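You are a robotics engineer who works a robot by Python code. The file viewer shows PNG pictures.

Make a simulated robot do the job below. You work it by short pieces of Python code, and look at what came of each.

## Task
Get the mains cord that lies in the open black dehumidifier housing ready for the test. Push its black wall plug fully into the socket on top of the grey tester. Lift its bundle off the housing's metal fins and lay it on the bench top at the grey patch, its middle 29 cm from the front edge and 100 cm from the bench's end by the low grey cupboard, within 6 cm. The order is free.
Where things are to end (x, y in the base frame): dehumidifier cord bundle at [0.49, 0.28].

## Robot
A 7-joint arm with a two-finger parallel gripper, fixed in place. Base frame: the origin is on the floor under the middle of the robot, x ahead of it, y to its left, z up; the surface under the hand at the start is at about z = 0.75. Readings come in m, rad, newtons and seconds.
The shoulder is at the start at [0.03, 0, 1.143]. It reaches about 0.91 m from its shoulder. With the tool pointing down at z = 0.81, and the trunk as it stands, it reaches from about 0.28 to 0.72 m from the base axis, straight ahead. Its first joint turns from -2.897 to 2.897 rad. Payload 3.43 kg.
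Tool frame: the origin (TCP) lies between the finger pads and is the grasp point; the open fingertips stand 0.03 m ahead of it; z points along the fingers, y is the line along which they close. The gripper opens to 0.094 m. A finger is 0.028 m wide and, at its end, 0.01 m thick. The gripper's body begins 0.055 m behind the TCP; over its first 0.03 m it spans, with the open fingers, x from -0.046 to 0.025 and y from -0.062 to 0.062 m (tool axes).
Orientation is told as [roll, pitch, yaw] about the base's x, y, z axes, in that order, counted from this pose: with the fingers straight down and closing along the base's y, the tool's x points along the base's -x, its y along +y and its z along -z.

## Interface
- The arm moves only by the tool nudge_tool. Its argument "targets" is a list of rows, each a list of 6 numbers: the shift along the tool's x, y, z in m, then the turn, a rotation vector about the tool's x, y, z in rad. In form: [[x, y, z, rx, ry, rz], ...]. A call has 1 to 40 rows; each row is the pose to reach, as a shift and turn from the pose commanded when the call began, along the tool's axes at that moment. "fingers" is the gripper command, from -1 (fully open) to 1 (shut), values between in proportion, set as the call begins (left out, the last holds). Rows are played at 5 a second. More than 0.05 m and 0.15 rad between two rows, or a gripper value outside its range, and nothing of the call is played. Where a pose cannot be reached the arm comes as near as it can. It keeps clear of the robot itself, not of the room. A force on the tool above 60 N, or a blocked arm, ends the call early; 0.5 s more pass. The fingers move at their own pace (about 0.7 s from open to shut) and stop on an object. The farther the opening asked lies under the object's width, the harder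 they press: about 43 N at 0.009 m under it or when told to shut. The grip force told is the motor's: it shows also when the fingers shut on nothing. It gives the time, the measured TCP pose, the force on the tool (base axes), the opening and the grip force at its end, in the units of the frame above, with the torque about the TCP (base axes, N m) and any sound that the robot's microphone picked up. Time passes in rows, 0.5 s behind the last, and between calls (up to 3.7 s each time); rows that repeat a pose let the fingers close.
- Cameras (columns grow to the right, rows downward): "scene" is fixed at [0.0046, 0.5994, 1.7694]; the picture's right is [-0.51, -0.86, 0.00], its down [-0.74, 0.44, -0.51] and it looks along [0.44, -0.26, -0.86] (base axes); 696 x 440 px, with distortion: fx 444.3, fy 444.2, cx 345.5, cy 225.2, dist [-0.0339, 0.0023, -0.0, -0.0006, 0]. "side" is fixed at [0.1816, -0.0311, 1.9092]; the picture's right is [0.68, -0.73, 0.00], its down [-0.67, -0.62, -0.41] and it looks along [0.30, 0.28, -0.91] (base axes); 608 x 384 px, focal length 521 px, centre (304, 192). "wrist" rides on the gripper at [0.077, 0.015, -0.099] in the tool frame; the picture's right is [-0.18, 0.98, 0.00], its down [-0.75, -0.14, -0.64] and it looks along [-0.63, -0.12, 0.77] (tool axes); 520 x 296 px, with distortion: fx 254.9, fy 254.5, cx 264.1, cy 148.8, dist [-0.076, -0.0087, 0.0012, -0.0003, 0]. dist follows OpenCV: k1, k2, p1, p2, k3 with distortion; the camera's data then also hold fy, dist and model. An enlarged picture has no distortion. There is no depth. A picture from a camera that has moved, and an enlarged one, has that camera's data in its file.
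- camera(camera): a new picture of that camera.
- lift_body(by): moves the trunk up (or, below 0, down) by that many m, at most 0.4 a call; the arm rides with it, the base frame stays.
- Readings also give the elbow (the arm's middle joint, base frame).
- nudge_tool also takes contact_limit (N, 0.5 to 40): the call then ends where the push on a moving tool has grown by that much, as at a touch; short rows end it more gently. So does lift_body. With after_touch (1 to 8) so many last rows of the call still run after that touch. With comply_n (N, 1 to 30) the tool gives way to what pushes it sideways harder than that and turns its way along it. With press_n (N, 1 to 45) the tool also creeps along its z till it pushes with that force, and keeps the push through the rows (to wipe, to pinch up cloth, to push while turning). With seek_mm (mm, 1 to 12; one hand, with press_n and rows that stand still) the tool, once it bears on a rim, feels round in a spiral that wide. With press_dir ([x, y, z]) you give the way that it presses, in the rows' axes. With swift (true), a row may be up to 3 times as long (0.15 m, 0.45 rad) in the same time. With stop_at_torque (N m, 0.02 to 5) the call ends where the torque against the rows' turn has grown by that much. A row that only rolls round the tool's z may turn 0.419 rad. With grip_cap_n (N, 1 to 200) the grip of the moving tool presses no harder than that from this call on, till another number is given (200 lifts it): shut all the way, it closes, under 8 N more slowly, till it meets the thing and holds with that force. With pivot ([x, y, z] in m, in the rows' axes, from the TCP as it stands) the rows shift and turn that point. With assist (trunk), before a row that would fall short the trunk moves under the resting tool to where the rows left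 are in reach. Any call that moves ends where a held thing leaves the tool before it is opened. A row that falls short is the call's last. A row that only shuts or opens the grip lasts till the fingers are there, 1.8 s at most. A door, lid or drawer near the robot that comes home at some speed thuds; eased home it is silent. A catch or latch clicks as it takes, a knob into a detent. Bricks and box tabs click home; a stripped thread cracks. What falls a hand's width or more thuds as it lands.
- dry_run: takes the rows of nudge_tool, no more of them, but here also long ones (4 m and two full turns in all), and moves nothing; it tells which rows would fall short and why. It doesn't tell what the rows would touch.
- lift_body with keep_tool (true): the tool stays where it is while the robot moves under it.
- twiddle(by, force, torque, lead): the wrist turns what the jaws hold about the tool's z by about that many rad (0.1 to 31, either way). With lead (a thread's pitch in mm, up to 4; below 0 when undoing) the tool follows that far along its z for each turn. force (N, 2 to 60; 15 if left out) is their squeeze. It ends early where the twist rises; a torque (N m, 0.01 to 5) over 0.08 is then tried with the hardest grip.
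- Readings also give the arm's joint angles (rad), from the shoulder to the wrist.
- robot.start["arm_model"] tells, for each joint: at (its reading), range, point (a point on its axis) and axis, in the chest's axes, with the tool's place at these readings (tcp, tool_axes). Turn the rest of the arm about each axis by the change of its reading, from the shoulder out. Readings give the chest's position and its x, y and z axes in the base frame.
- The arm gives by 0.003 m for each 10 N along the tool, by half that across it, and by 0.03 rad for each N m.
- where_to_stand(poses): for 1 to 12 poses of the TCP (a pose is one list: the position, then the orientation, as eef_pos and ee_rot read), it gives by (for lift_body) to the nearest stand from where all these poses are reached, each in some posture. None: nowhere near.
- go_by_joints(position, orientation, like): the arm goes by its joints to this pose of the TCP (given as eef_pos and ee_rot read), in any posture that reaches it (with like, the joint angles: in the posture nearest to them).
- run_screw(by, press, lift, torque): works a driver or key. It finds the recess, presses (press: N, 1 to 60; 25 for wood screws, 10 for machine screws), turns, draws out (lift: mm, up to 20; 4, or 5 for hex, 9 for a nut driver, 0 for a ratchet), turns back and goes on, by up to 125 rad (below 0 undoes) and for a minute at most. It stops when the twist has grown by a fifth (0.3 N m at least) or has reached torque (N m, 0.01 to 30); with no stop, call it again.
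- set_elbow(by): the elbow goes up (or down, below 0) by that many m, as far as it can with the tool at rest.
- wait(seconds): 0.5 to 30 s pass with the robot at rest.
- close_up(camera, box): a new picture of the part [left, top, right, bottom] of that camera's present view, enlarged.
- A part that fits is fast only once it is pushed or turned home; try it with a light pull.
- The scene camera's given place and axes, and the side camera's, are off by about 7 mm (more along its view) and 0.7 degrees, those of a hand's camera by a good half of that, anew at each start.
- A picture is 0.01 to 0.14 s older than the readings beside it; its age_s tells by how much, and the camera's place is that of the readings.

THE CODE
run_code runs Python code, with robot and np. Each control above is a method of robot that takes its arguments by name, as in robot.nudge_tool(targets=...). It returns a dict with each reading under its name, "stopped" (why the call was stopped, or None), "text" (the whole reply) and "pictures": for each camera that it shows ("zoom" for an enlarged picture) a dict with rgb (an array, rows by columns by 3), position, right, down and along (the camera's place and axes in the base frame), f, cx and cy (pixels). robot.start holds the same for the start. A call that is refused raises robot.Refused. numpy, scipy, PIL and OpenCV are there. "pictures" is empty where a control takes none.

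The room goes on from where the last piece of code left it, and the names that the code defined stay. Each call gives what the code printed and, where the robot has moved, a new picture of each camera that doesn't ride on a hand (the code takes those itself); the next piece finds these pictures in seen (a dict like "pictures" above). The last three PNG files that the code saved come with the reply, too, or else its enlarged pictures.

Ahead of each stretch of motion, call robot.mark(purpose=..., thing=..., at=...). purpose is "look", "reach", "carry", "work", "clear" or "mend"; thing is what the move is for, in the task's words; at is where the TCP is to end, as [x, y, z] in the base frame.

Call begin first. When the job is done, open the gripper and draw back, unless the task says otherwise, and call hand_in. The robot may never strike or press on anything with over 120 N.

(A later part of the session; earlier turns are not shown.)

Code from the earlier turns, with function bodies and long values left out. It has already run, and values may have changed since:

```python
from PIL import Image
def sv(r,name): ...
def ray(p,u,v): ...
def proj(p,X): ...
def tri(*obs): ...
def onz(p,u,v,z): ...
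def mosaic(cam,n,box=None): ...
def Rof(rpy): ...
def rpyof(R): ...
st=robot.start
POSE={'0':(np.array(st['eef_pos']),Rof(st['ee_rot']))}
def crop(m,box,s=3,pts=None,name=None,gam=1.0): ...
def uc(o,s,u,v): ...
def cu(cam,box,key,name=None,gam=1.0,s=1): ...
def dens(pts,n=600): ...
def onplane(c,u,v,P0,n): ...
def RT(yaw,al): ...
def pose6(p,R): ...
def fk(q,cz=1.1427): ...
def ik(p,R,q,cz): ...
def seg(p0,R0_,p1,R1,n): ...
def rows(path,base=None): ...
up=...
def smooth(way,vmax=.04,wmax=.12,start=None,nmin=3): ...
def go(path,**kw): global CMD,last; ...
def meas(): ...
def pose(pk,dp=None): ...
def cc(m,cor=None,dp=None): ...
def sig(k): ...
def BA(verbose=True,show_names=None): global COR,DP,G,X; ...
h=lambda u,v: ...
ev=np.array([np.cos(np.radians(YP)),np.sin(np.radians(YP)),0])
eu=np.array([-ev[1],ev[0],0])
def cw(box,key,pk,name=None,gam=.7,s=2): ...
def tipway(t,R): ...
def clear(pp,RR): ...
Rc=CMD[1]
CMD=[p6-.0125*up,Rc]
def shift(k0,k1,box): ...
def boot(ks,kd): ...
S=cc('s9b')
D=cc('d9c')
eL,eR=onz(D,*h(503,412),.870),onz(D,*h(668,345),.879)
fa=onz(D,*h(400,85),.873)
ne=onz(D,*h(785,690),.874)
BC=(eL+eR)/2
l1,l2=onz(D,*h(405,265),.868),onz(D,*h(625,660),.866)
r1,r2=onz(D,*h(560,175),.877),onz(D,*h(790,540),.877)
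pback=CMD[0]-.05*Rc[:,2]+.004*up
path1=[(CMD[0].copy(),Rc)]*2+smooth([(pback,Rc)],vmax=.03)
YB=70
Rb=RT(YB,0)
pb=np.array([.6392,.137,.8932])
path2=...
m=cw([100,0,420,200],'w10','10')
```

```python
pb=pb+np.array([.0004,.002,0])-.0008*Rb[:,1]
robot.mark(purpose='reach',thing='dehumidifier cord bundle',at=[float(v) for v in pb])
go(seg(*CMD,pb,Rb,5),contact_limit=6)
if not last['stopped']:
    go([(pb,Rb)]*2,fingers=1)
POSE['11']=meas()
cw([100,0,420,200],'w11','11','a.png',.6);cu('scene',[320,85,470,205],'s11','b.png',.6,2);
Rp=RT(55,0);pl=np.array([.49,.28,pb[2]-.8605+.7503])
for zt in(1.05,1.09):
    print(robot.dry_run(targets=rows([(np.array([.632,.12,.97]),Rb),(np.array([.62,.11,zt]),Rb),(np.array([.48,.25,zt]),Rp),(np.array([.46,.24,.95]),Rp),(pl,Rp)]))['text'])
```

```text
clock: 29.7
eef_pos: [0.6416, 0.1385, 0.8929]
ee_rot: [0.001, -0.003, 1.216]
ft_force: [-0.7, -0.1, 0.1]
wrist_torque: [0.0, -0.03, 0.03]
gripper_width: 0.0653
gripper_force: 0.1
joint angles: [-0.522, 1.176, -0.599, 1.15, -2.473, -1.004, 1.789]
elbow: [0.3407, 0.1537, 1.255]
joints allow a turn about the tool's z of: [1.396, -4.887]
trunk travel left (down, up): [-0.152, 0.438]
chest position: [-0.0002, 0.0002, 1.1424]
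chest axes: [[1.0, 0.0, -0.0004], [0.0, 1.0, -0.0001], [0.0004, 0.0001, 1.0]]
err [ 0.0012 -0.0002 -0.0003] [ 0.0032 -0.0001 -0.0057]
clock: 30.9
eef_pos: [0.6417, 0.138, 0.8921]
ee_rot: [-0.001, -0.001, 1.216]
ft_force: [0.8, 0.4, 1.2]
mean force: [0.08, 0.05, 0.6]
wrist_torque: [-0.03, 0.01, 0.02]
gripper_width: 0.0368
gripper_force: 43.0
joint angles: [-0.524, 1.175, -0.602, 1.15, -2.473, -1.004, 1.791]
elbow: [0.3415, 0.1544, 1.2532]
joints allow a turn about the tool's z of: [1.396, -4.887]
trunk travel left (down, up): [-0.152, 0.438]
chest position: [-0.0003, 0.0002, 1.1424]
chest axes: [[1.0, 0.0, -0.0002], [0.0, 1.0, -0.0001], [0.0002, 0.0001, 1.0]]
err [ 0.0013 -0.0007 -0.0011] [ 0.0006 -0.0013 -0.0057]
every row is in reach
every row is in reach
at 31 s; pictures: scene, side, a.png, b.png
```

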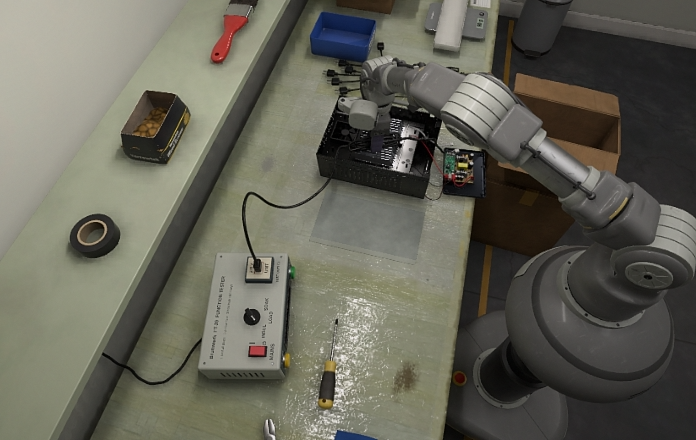

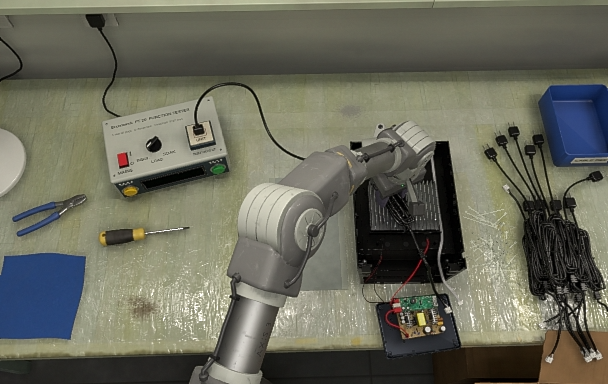

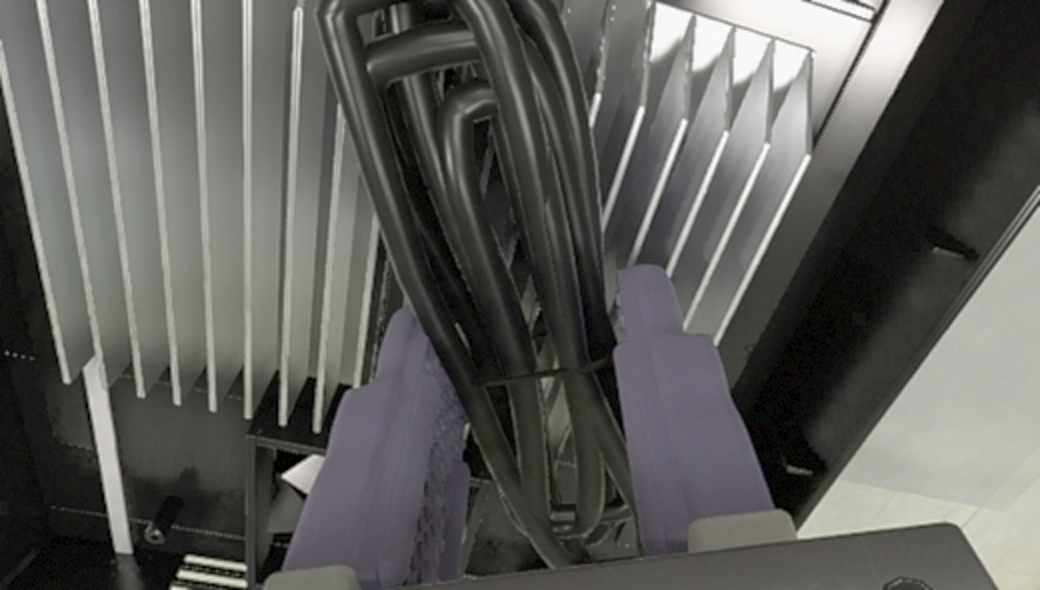

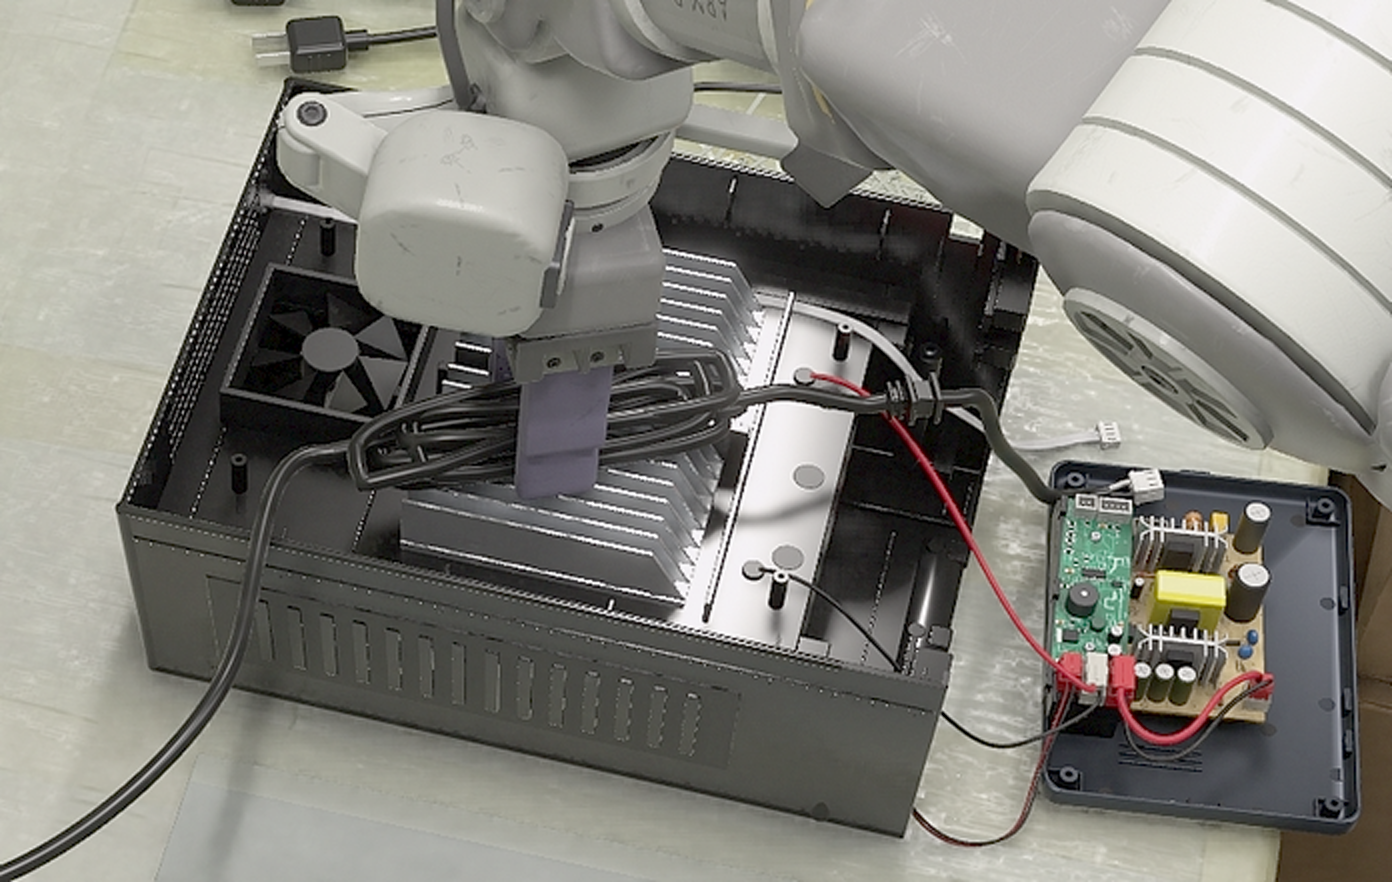

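```python
robot.mark(purpose='carry',thing='dehumidifier cord bundle',at=[float(v) for v in pl])
go(smooth([(np.array([.637,.135,.96]),Rb),(np.array([.615,.135,1.07]),RT(66,0))],vmax=.03))
POSE['12']=meas()
cu('scene',[320,50,500,205],'s12','b.png',.6,2);cu('side',[335,130,495,340],'d12','a.png',.6,2);
```

```text
clock: 32.9
eef_pos: [0.6139, 0.1342, 1.0693]
ee_rot: [0.002, -0.001, 1.149]
ft_force: [0.3, -0.2, 0.6]
wrist_torque: [0.03, -0.03, -0.02]
gripper_width: 0.0368
gripper_force: 43.4
joint angles: [-0.641, 0.887, -0.782, 1.237, -2.525, -1.253, 1.852]
elbow: [0.285, 0.1594, 1.3529]
joints allow a turn about the tool's z of: [1.222, -5.061]
trunk travel left (down, up): [-0.152, 0.438]
chest position: [-0.0003, 0.0002, 1.1418]
chest axes: [[1.0, 0.0, -0.0003], [0.0, 1.0, -0.0001], [0.0003, 0.0001, 1.0]]
err [-0.0011 -0.0008 -0.0007] [ 0.0017  0.0014 -0.0029]
at 33 s; pictures: scene, side, b.png, a.png
```

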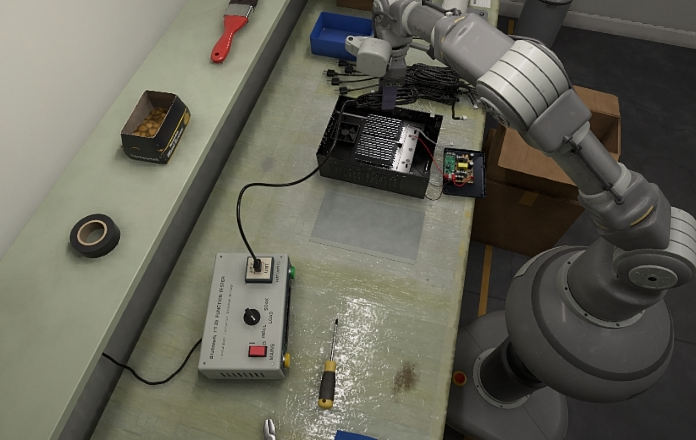

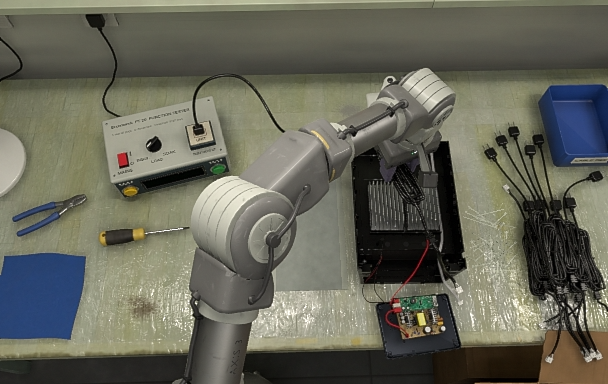

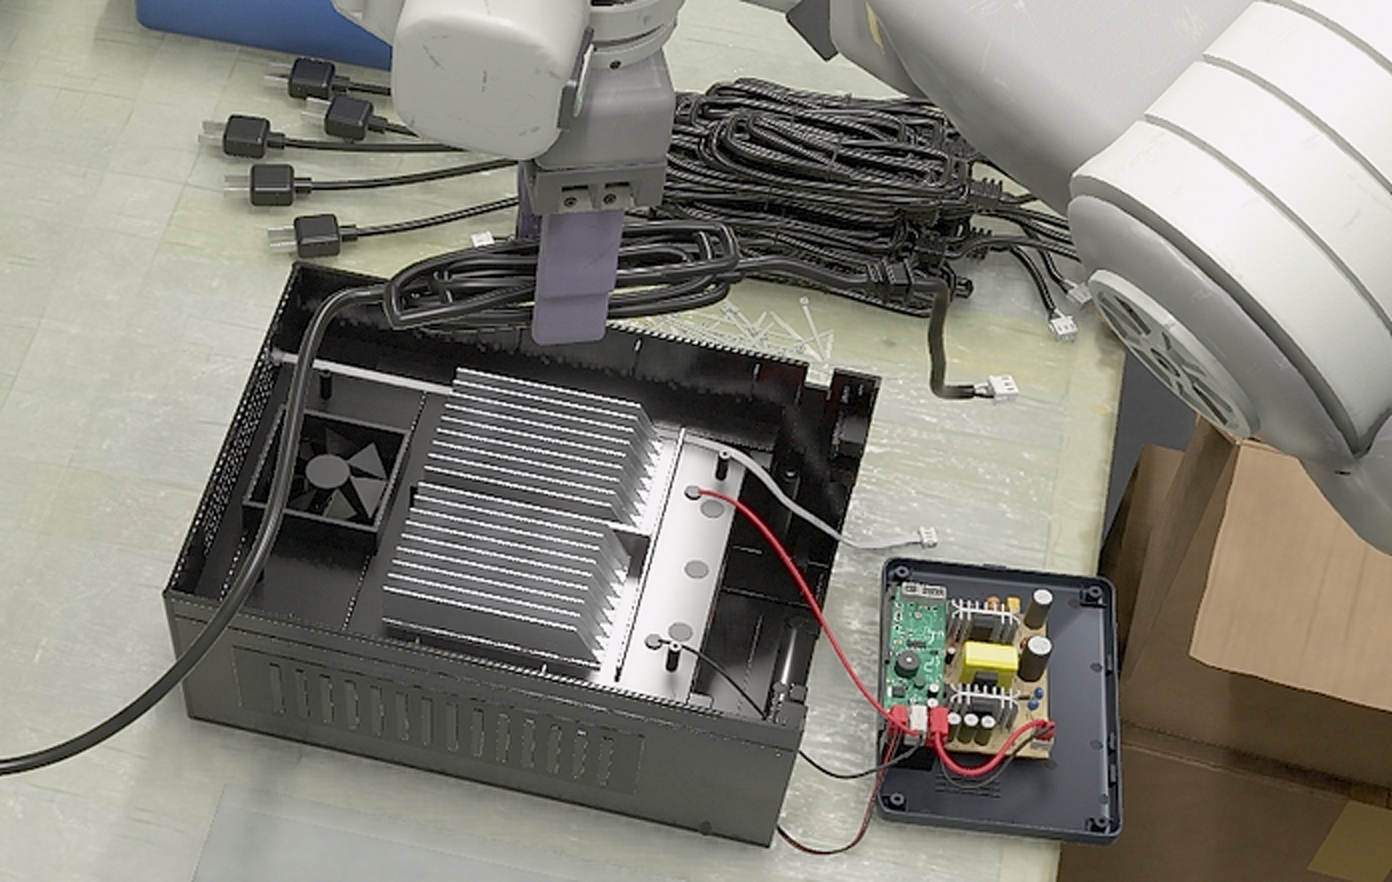

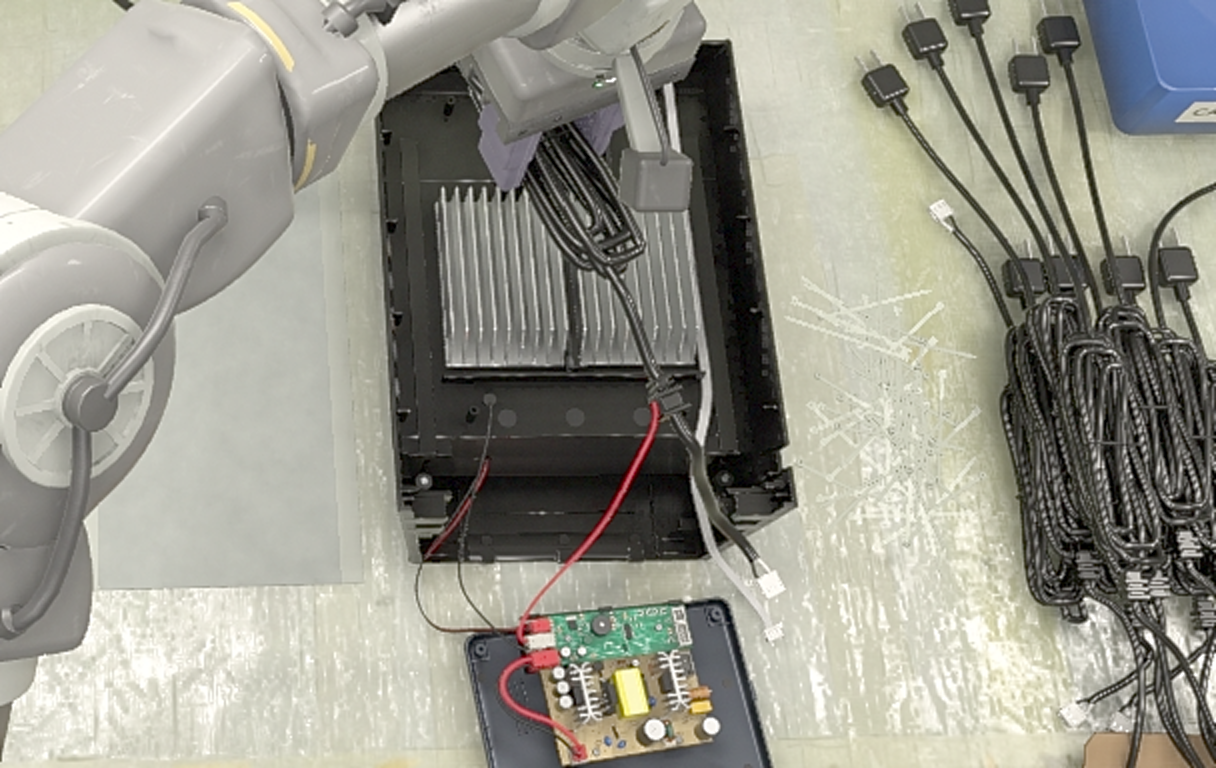

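```python
S=cc('s12');D=cc('d12');pp,RR=pose('12');TAIL=[]
for n,s,d in[('conn',(1001,388),(770,583)),('knee',(941,391),(738,535)),('grom',(897,280),(667,400))]:
    x=tri((S,*h(*s)),(D,*h(*d)));TAIL.append(RR.T@(x[0]-pp));print(n,x,TAIL[-1])
Rp=RT(44,0);pl=np.array([.49,.281,.7815])
path=smooth([(np.array([.535,.225,1.055]),RT(54,0)),(np.array([.495,.275,.97]),RT(46,0)),(pl+.06*up,Rp)],vmax=.03)
for q in path: 
    c_=q[0]+q[1]@TAIL[0];print(q[0],round(q[0]@eu,3),'conn u,v,z',round(c_@eu,3),round(c_@ev,3),round(c_[2],3))
print(robot.dry_run(targets=rows(path+[(pl,Rp),(pl-.005*up,Rp),(pl+.15*up,Rp)]))['text'])
```

```text
conn (array([ 0.5627, -0.0895,  0.9134]), [0.0003, 0.0003]) [ 0.2252 -0.0452  0.1556]
knee (array([ 0.5715, -0.0612,  0.9174]), [0.0008, 0.0008]) [ 0.1958 -0.0416  0.1516]
grom (array([0.5543, 0.007 , 1.0337]), [0.0005, 0.0005]) [0.1405 0.0023 0.0355]
[0.6088 0.1418 1.0699] -0.326 conn u,v,z -0.447 0.339 0.914
[0.5963 0.1555 1.0693] -0.307 conn u,v,z -0.423 0.336 0.914
[0.5777 0.1761 1.0672] -0.279 conn u,v,z -0.386 0.332 0.912
[0.5594 0.1966 1.0634] -0.252 conn u,v,z -0.348 0.328 0.908
[0.5416 0.2171 1.0578] -0.225 conn u,v,z -0.311 0.326 0.902
[0.5254 0.2367 1.0472] -0.199 conn u,v,z -0.275 0.324 0.892
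[0.5129 0.2523 1.028 ] -0.18 conn u,v,z -0.246 0.323 0.872
[0.5031 0.2647 1.0052] -0.164 conn u,v,z -0.222 0.322 0.85
[0.4963 0.2734 0.9798] -0.153 conn u,v,z -0.205 0.322 0.824
[0.4937 0.2766 0.9524] -0.149 conn u,v,z -0.198 0.322 0.797
[0.492  0.2786 0.9247] -0.146 conn u,v,z -0.193 0.321 0.769
[0.4909 0.2799 0.897 ] -0.144 conn u,v,z -0.189 0.321 0.741
[0.4902 0.2807 0.8693] -0.143 conn u,v,z -0.187 0.321 0.714
[0.49   0.281  0.8508] -0.143 conn u,v,z -0.186 0.321 0.695
[0.49   0.281  0.8415] -0.143 conn u,v,z -0.186 0.321 0.686
every row is in reach
at 33 s; pictures: scene, side
```

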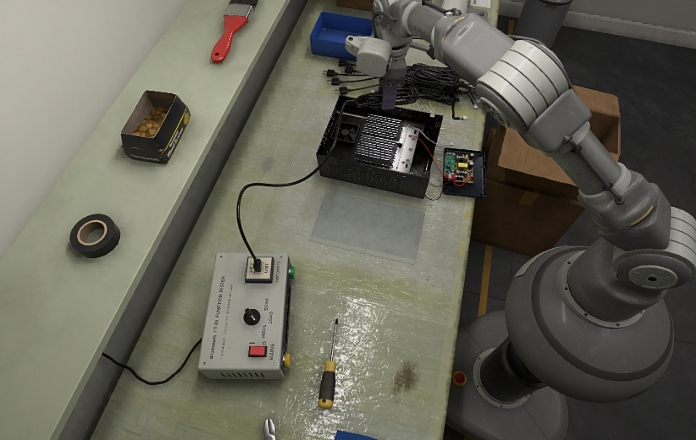

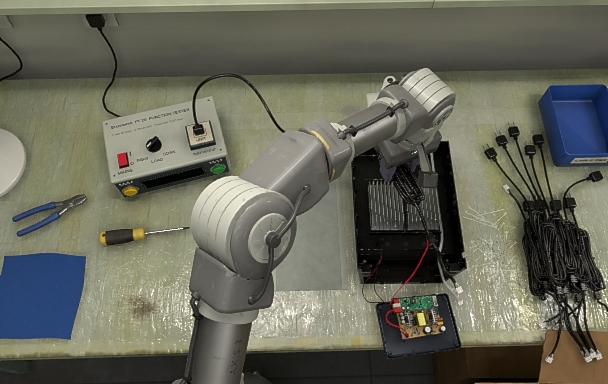

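```python
path=smooth([(np.array([.525,.21,1.058]),RT(54,0)),(np.array([.478,.258,.97]),RT(46,0)),(np.array([.477,.267,.90]),Rp),(pl+.025*up,Rp)],vmax=.028)
print(robot.dry_run(targets=rows(path))['text'])
robot.mark(purpose='carry',thing='dehumidifier cord bundle',at=[float(v) for v in pl])
go(path)
POSE['13']=meas()
cu('scene',[220,130,480,300],'s13','b.png',.7,2);cu('side',[170,70,420,350],'d13','a.png',.7,2);
```

```text
every row is in reach
clock: 36.9
eef_pos: [0.4902, 0.2809, 0.8066]
ee_rot: [0.001, 0.003, 0.764]
ft_force: [0.5, 0.6, -0.5]
wrist_torque: [-0.04, 0.03, -0.03]
gripper_width: 0.0368
gripper_force: 43.4
joint angles: [-0.96, 1.196, -0.621, 1.541, -2.192, -0.731, 2.276]
elbow: [0.2479, 0.274, 1.2467]
joints allow a turn about the tool's z of: [0.873, -5.585]
trunk travel left (down, up): [-0.152, 0.438]
chest position: [-0.0003, 0.0003, 1.1424]
chest axes: [[1.0, 0.0, -0.0003], [0.0, 1.0, -0.0002], [0.0003, 0.0002, 1.0]]
err [ 0.0002 -0.0001  0.0001] [-0.0014  0.0029 -0.0039]
at 37 s; pictures: scene, side, b.png, a.png
```

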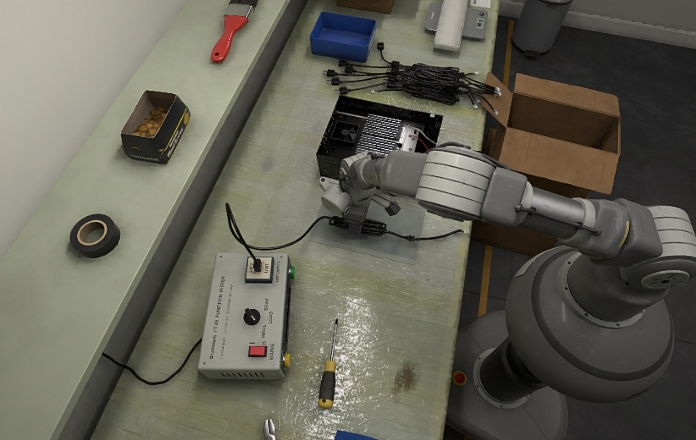

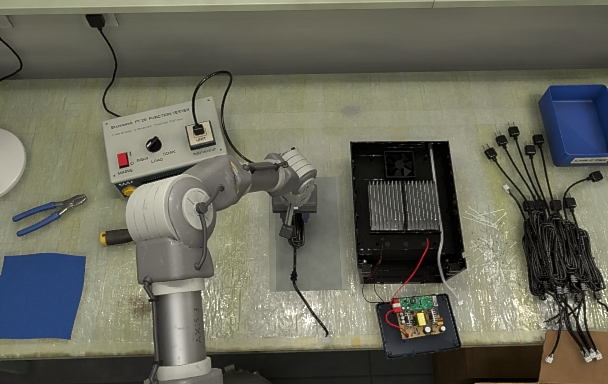

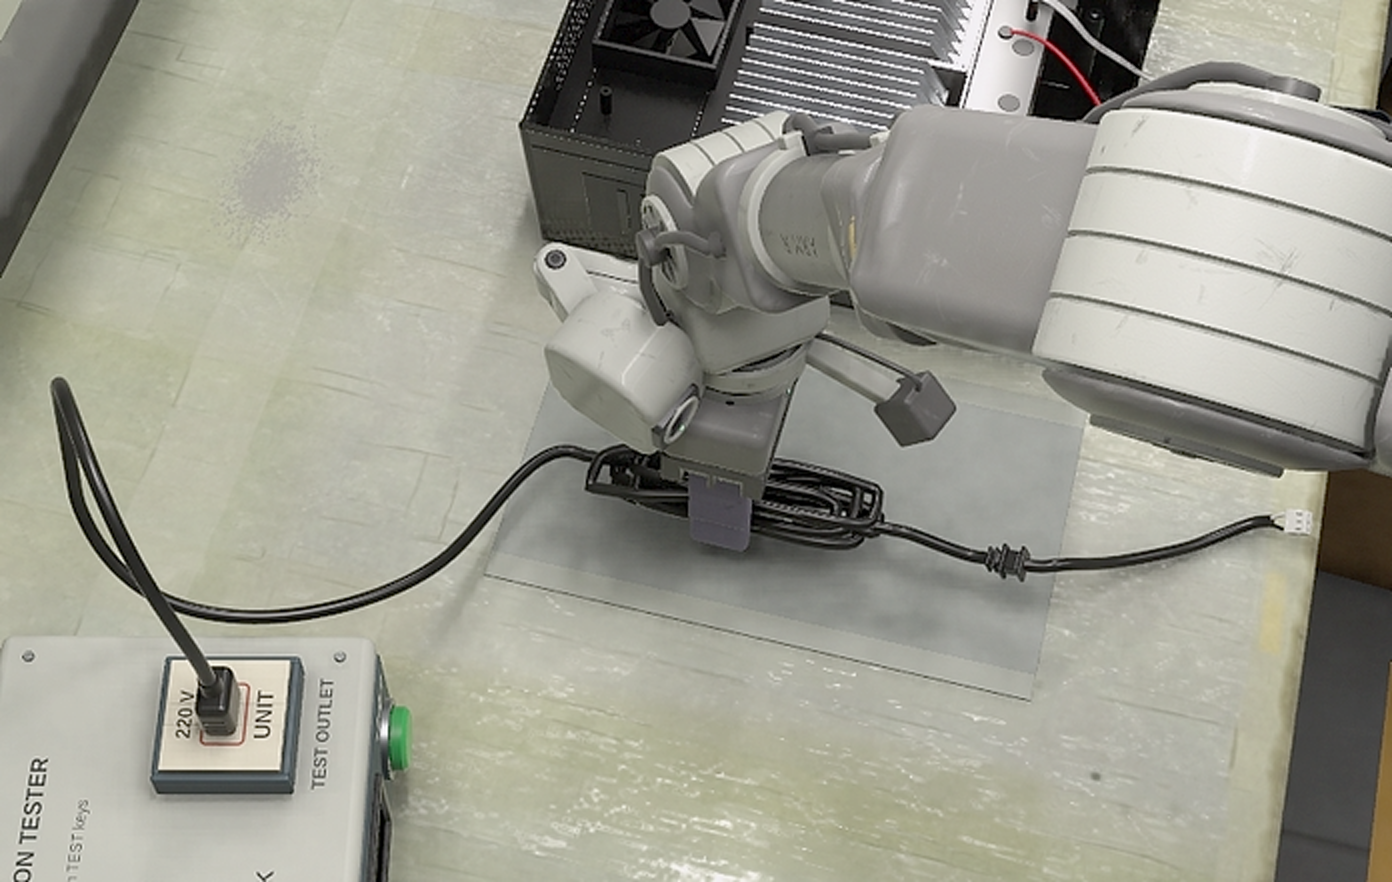

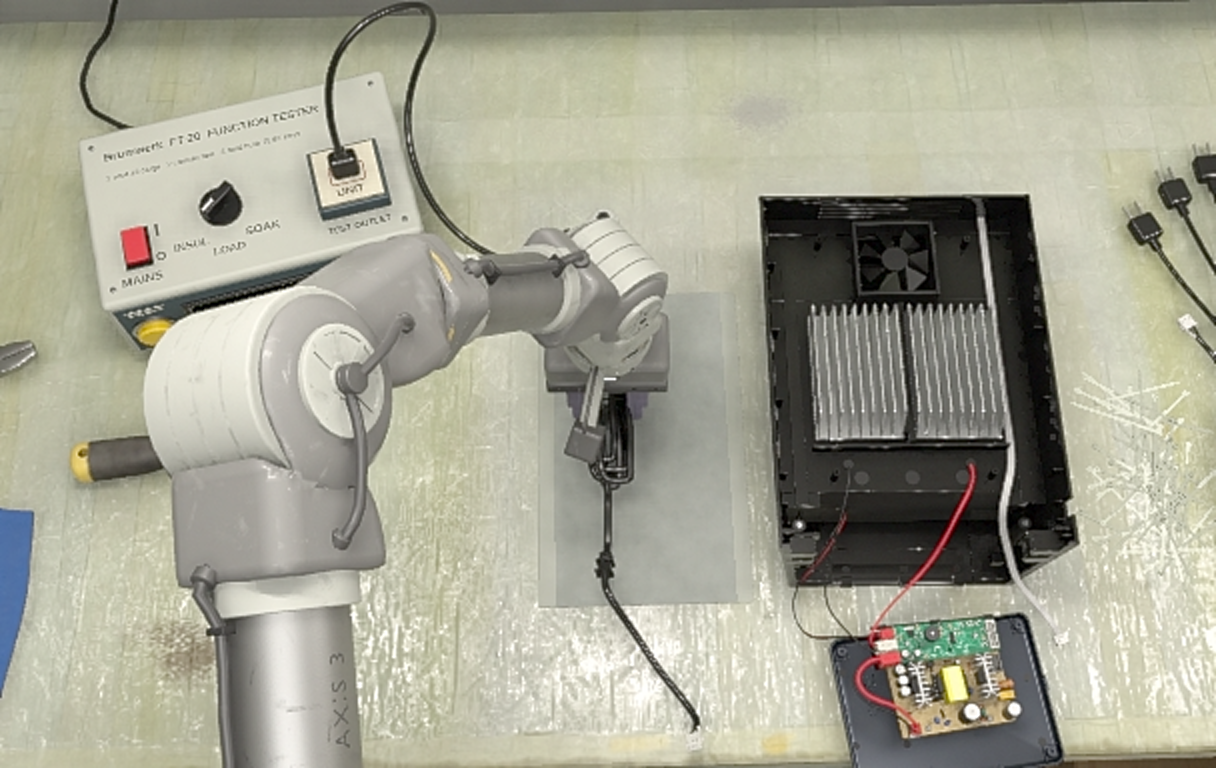

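```python
pl2=pl+.009*ev
robot.mark(purpose='carry',thing='dehumidifier cord bundle',at=[float(v) for v in pl2])
go([(pl+.005*ev+.017*up,Rp),(pl2+.009*up,Rp),(pl2+.004*up,Rp),(pl2+.002*up,Rp),(pl2,Rp),(pl2-.0015*up,Rp)],contact_limit=4)
POSE['14']=meas()
cu('scene',[300,180,480,280],'s14','b.png',.7,2);cw([100,0,420,200],'w14','14','a.png',.6);
```

```text
clock: 39.1
eef_pos: [0.4972, 0.2869, 0.7838]
ee_rot: [0.0, 0.001, 0.764]
ft_force: [-0.6, -1.2, 1.2]
wrist_torque: [0.03, -0.02, -0.04]
gripper_width: 0.0368
gripper_force: 43.1
joint angles: [-0.948, 1.258, -0.613, 1.473, -2.178, -0.731, 2.292]
elbow: [0.2571, 0.2783, 1.2242]
joints allow a turn about the tool's z of: [0.873, -5.585]
trunk travel left (down, up): [-0.152, 0.438]
chest position: [-0.0004, 0.0002, 1.1424]
chest axes: [[1.0, 0.0, -0.0001], [0.0, 1.0, -0.0001], [0.0001, 0.0001, 1.0]]
stopped in row 6: the force on the tool changed by as much as was asked; the commanded pose now lies on the row's line, as far along as the tool got
err [ 0.0008 -0.0004  0.0038] [-0.0007  0.0007 -0.0039]
at 39 s; pictures: scene, side, b.png, a.png
```

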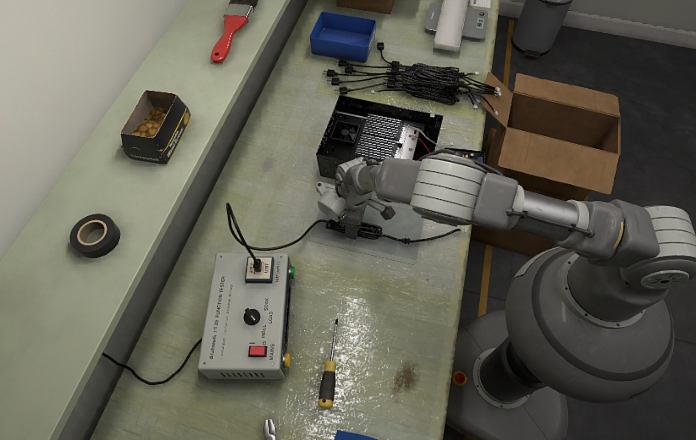

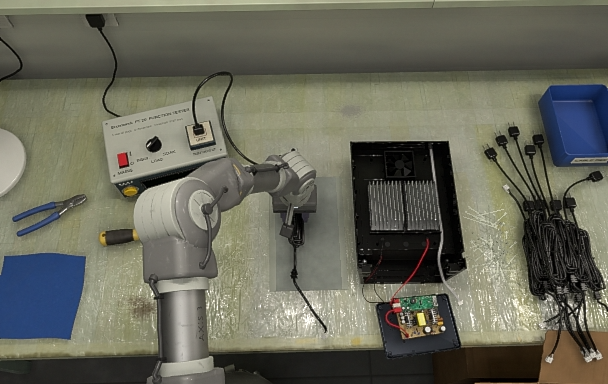

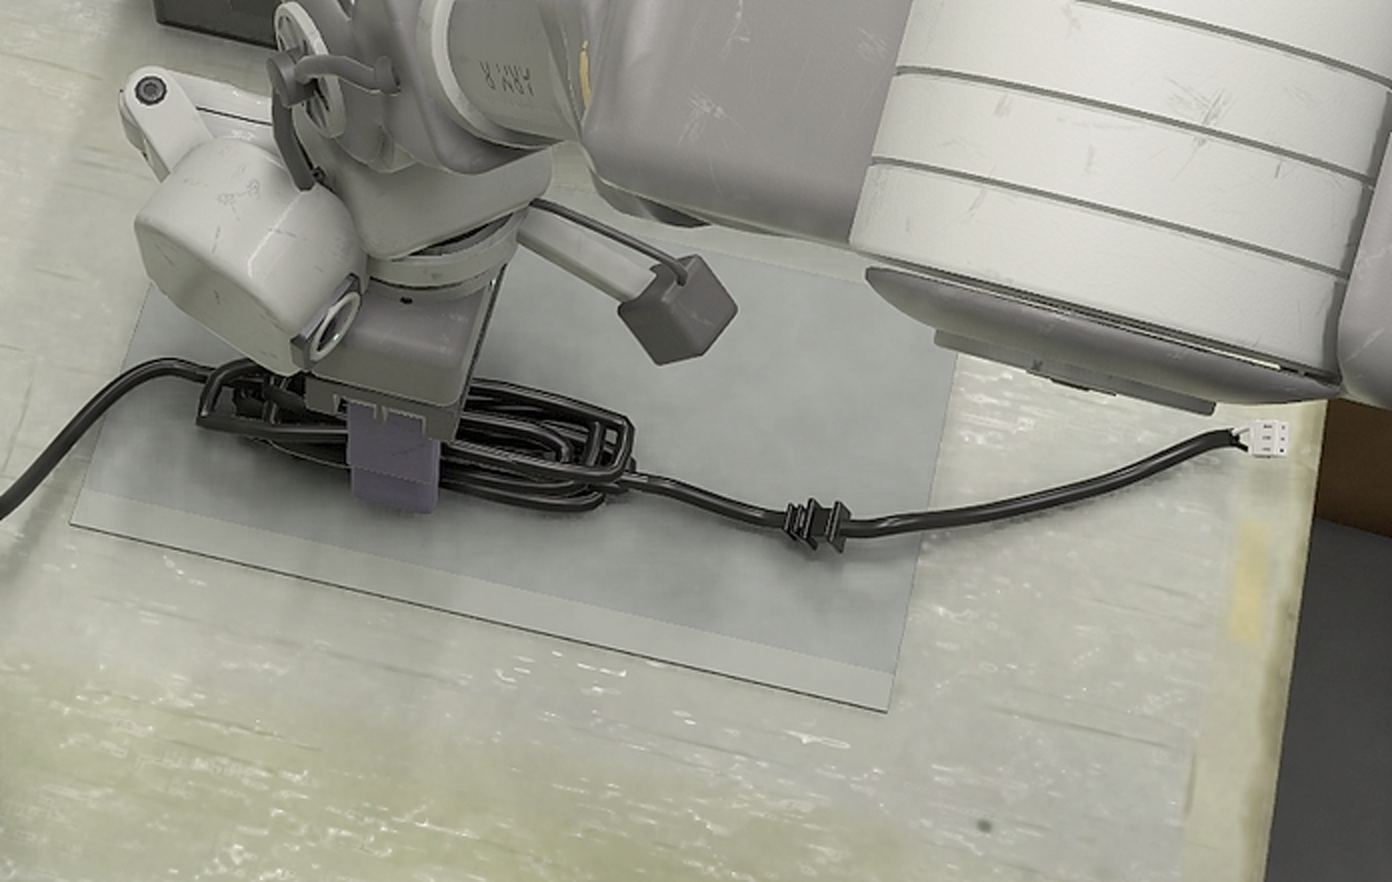

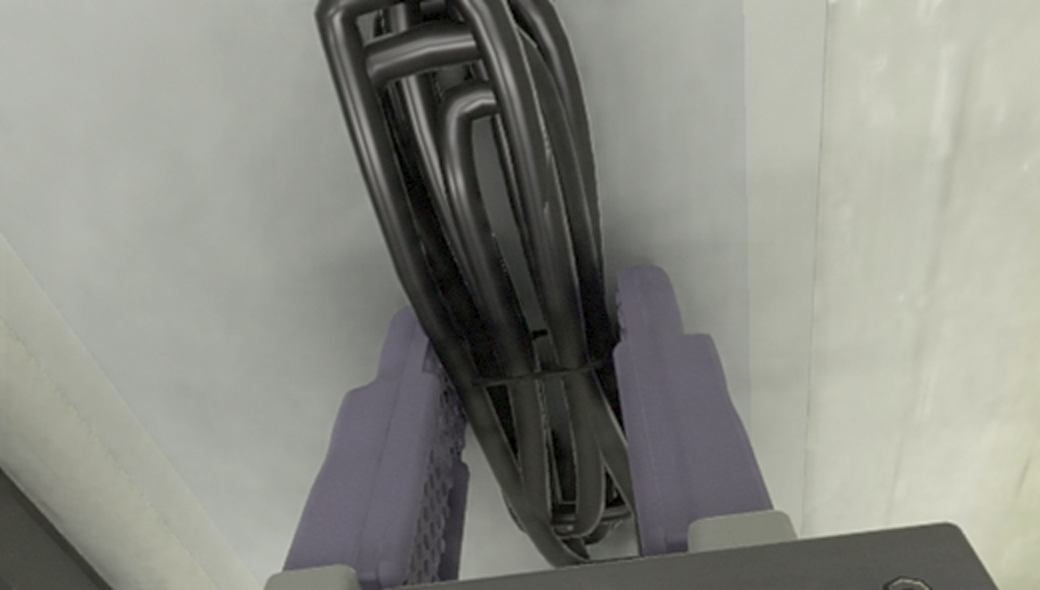

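```python
pe=CMD[0]+.19*up-.02*ev
robot.mark(purpose='clear',thing='dehumidifier cord bundle',at=[float(v) for v in pe])
go([tuple(CMD)]*2+smooth([(CMD[0]+.06*up,CMD[1]),(pe,CMD[1])],vmax=.035),fingers=-1)
POSE['15']=meas()
cu('side',[187,120,213,142],'d15');cu('scene',[235,248,285,282],'s15','c.png',.7,2);boot('s15','d15')
cu('scene',[310,195,410,260],'s15b','b.png',.7,2);cw([130,0,400,160],'w15','15','a.png',.7);
```

```text
clock: 42.6
eef_pos: [0.4831, 0.2721, 0.973]
ee_rot: [0.0, 0.001, 0.764]
ft_force: [-0.6, -0.4, 0.3]
wrist_torque: [0.02, 0.01, 0.0]
gripper_width: 0.0939
gripper_force: 0.0
joint angles: [-1.091, 0.892, -0.824, 1.655, -2.365, -0.953, 2.354]
elbow: [0.1917, 0.2522, 1.3507]
joints allow a turn about the tool's z of: [0.873, -5.585]
trunk travel left (down, up): [-0.152, 0.438]
chest position: [-0.0005, 0.0003, 1.1426]
chest axes: [[1.0, 0.0, -0.0001], [0.0, 1.0, -0.0001], [0.0001, 0.0001, 1.0]]
err [ 0.0002 -0.0008 -0.0008] [0. 0. 0.]
s15 0.0008 0.0001 0.0351 0.76 0.91
at 43 s; pictures: scene, side, c.png, b.png, a.png
```

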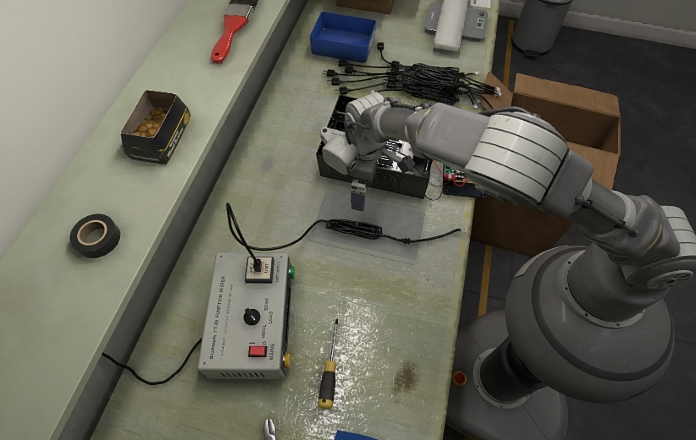

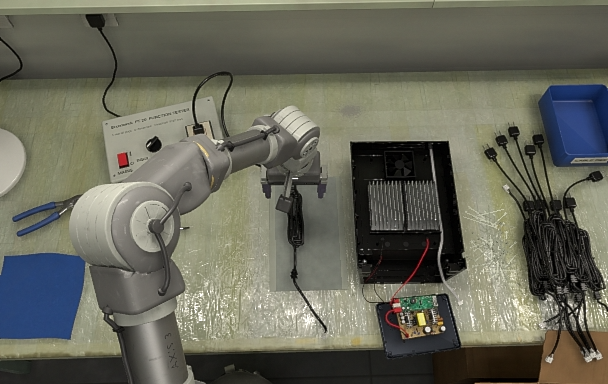

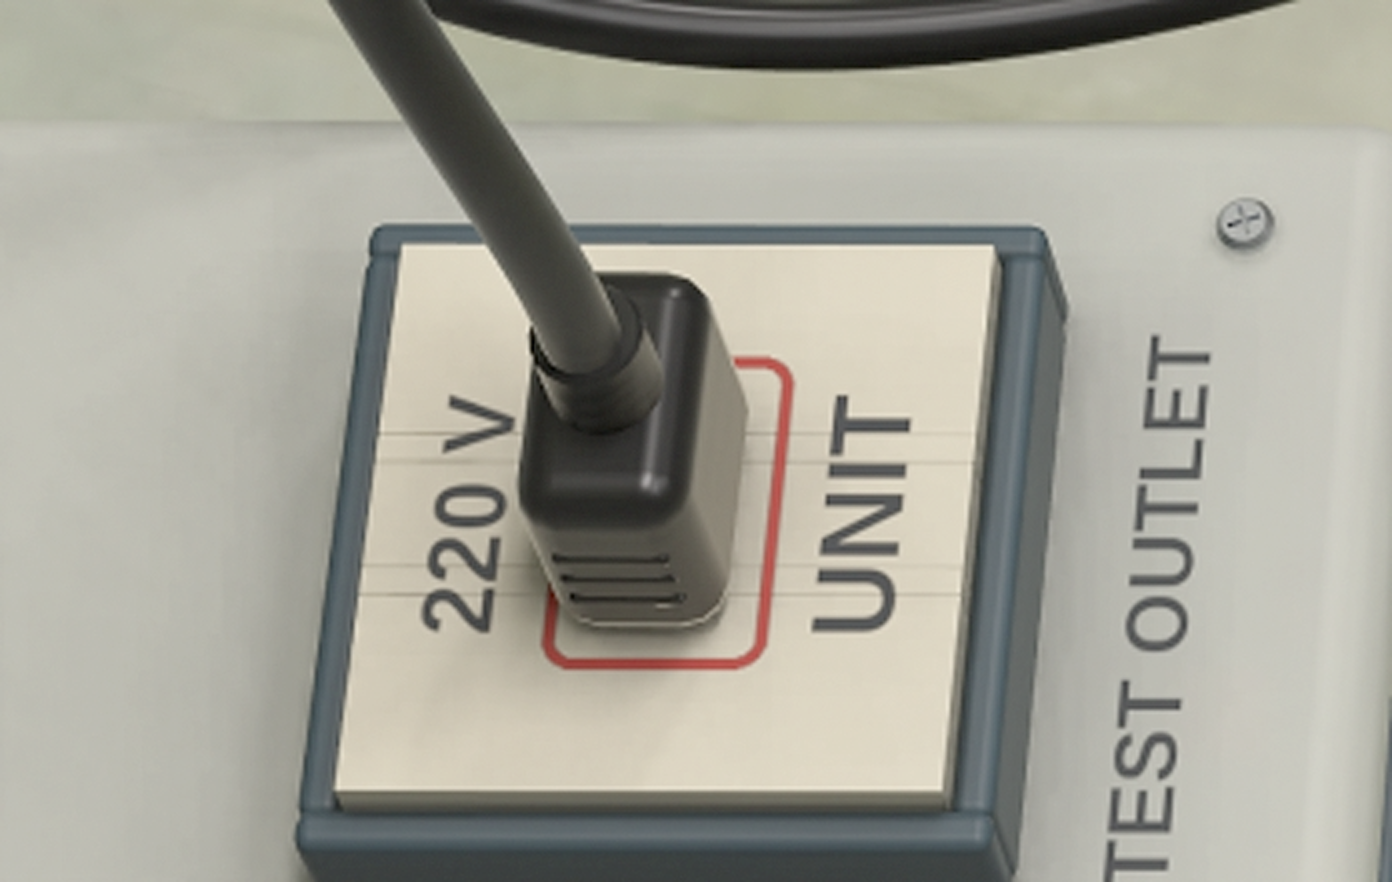

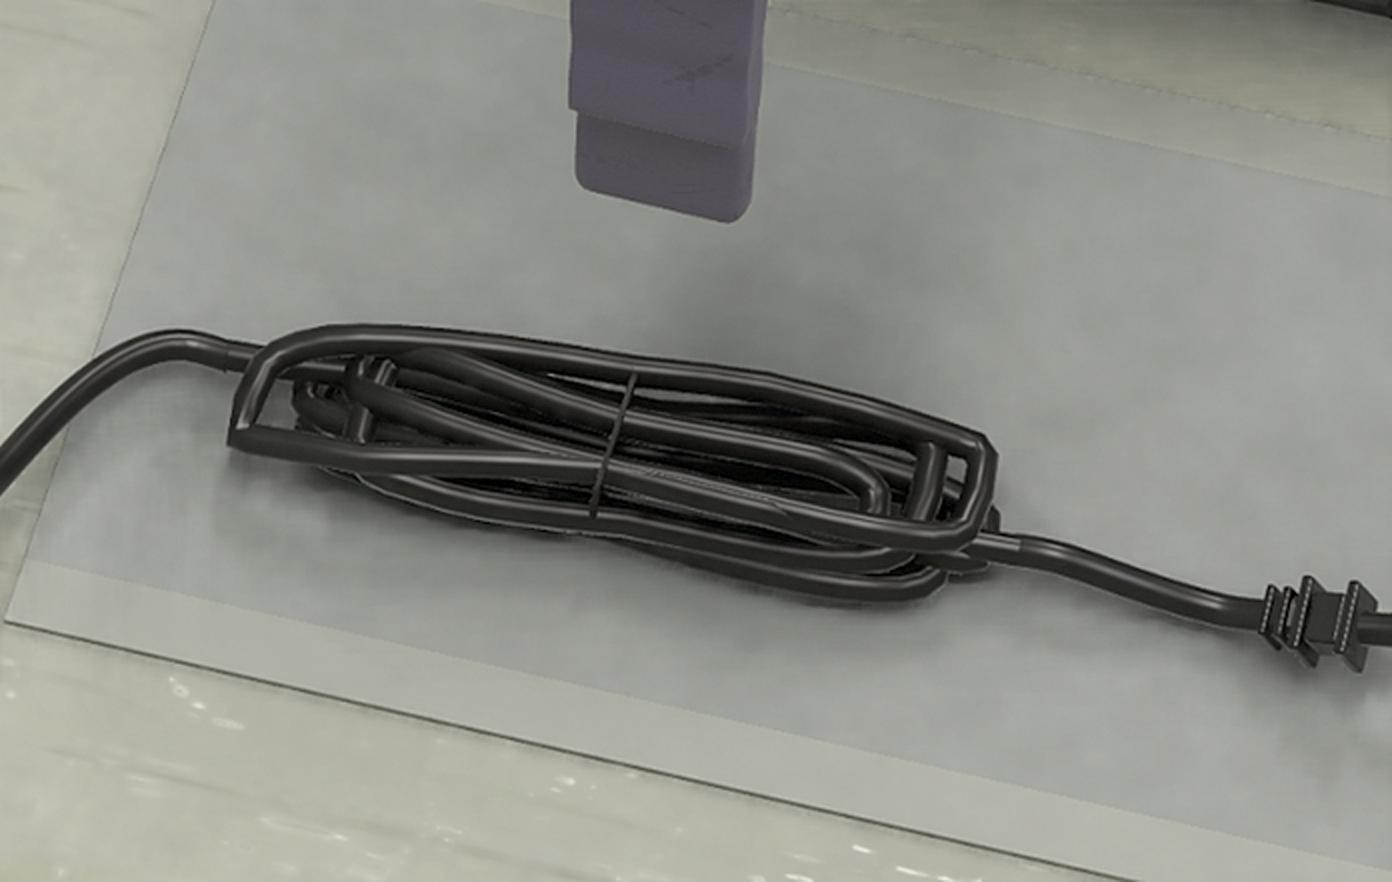

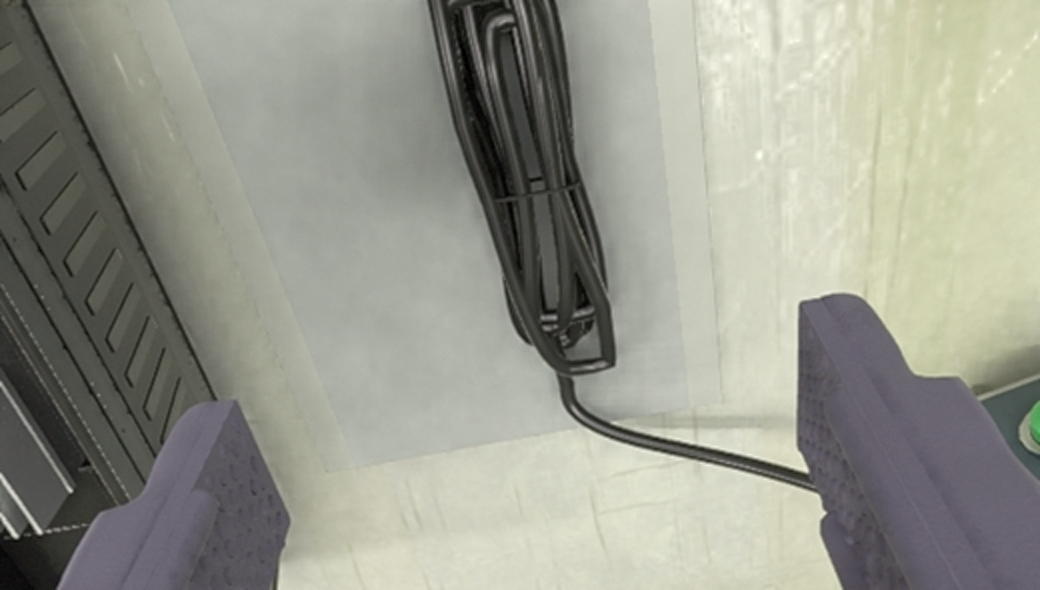

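```python
x=tri((cc('s15b'),*h(620,422)),(cc('w15'),*h(532,194)));print(x,np.linalg.norm(x[0][:2]-[.49,.28]))
D0=cc('d0');e1,e2=onz(D0,10,1100,.75),onz(D0,1780,1050,.75);d=(e2-e1)/np.linalg.norm(e2-e1);print('from front edge',abs(np.cross(d,x[0]-e1)[2]))
A=np.vstack([st['pictures']['scene']['rgb'],robot.camera(camera='scene')['pictures']['scene']['rgb']]);Image.fromarray(A).save('a.png')
cu('scene',[190,240,310,385],'s15t','b.png',1,1);
```

```text
(array([0.4961, 0.2853, 0.7693]), [0.0005, 0.0005]) 0.008061780441710648
from front edge 0.3000132360929718
at 43 s; pictures: a.png, b.png
```

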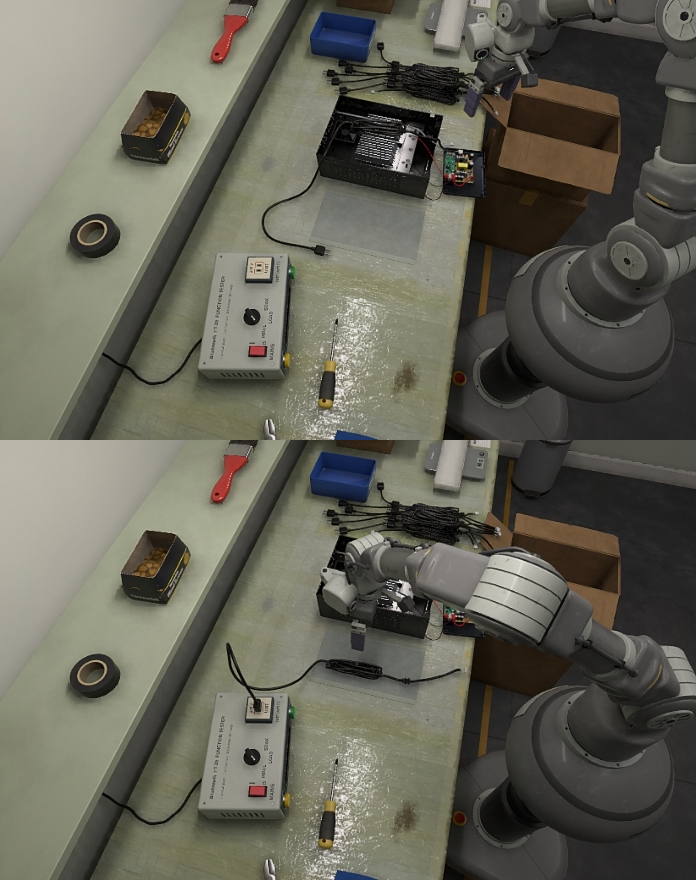

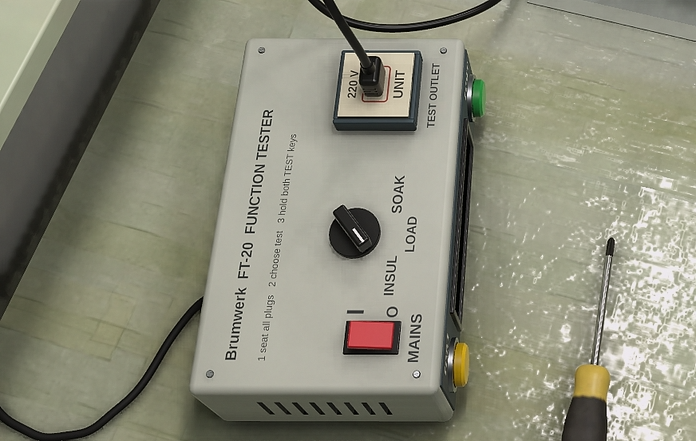

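Request:
hand_in()

```text
Handed in.
```

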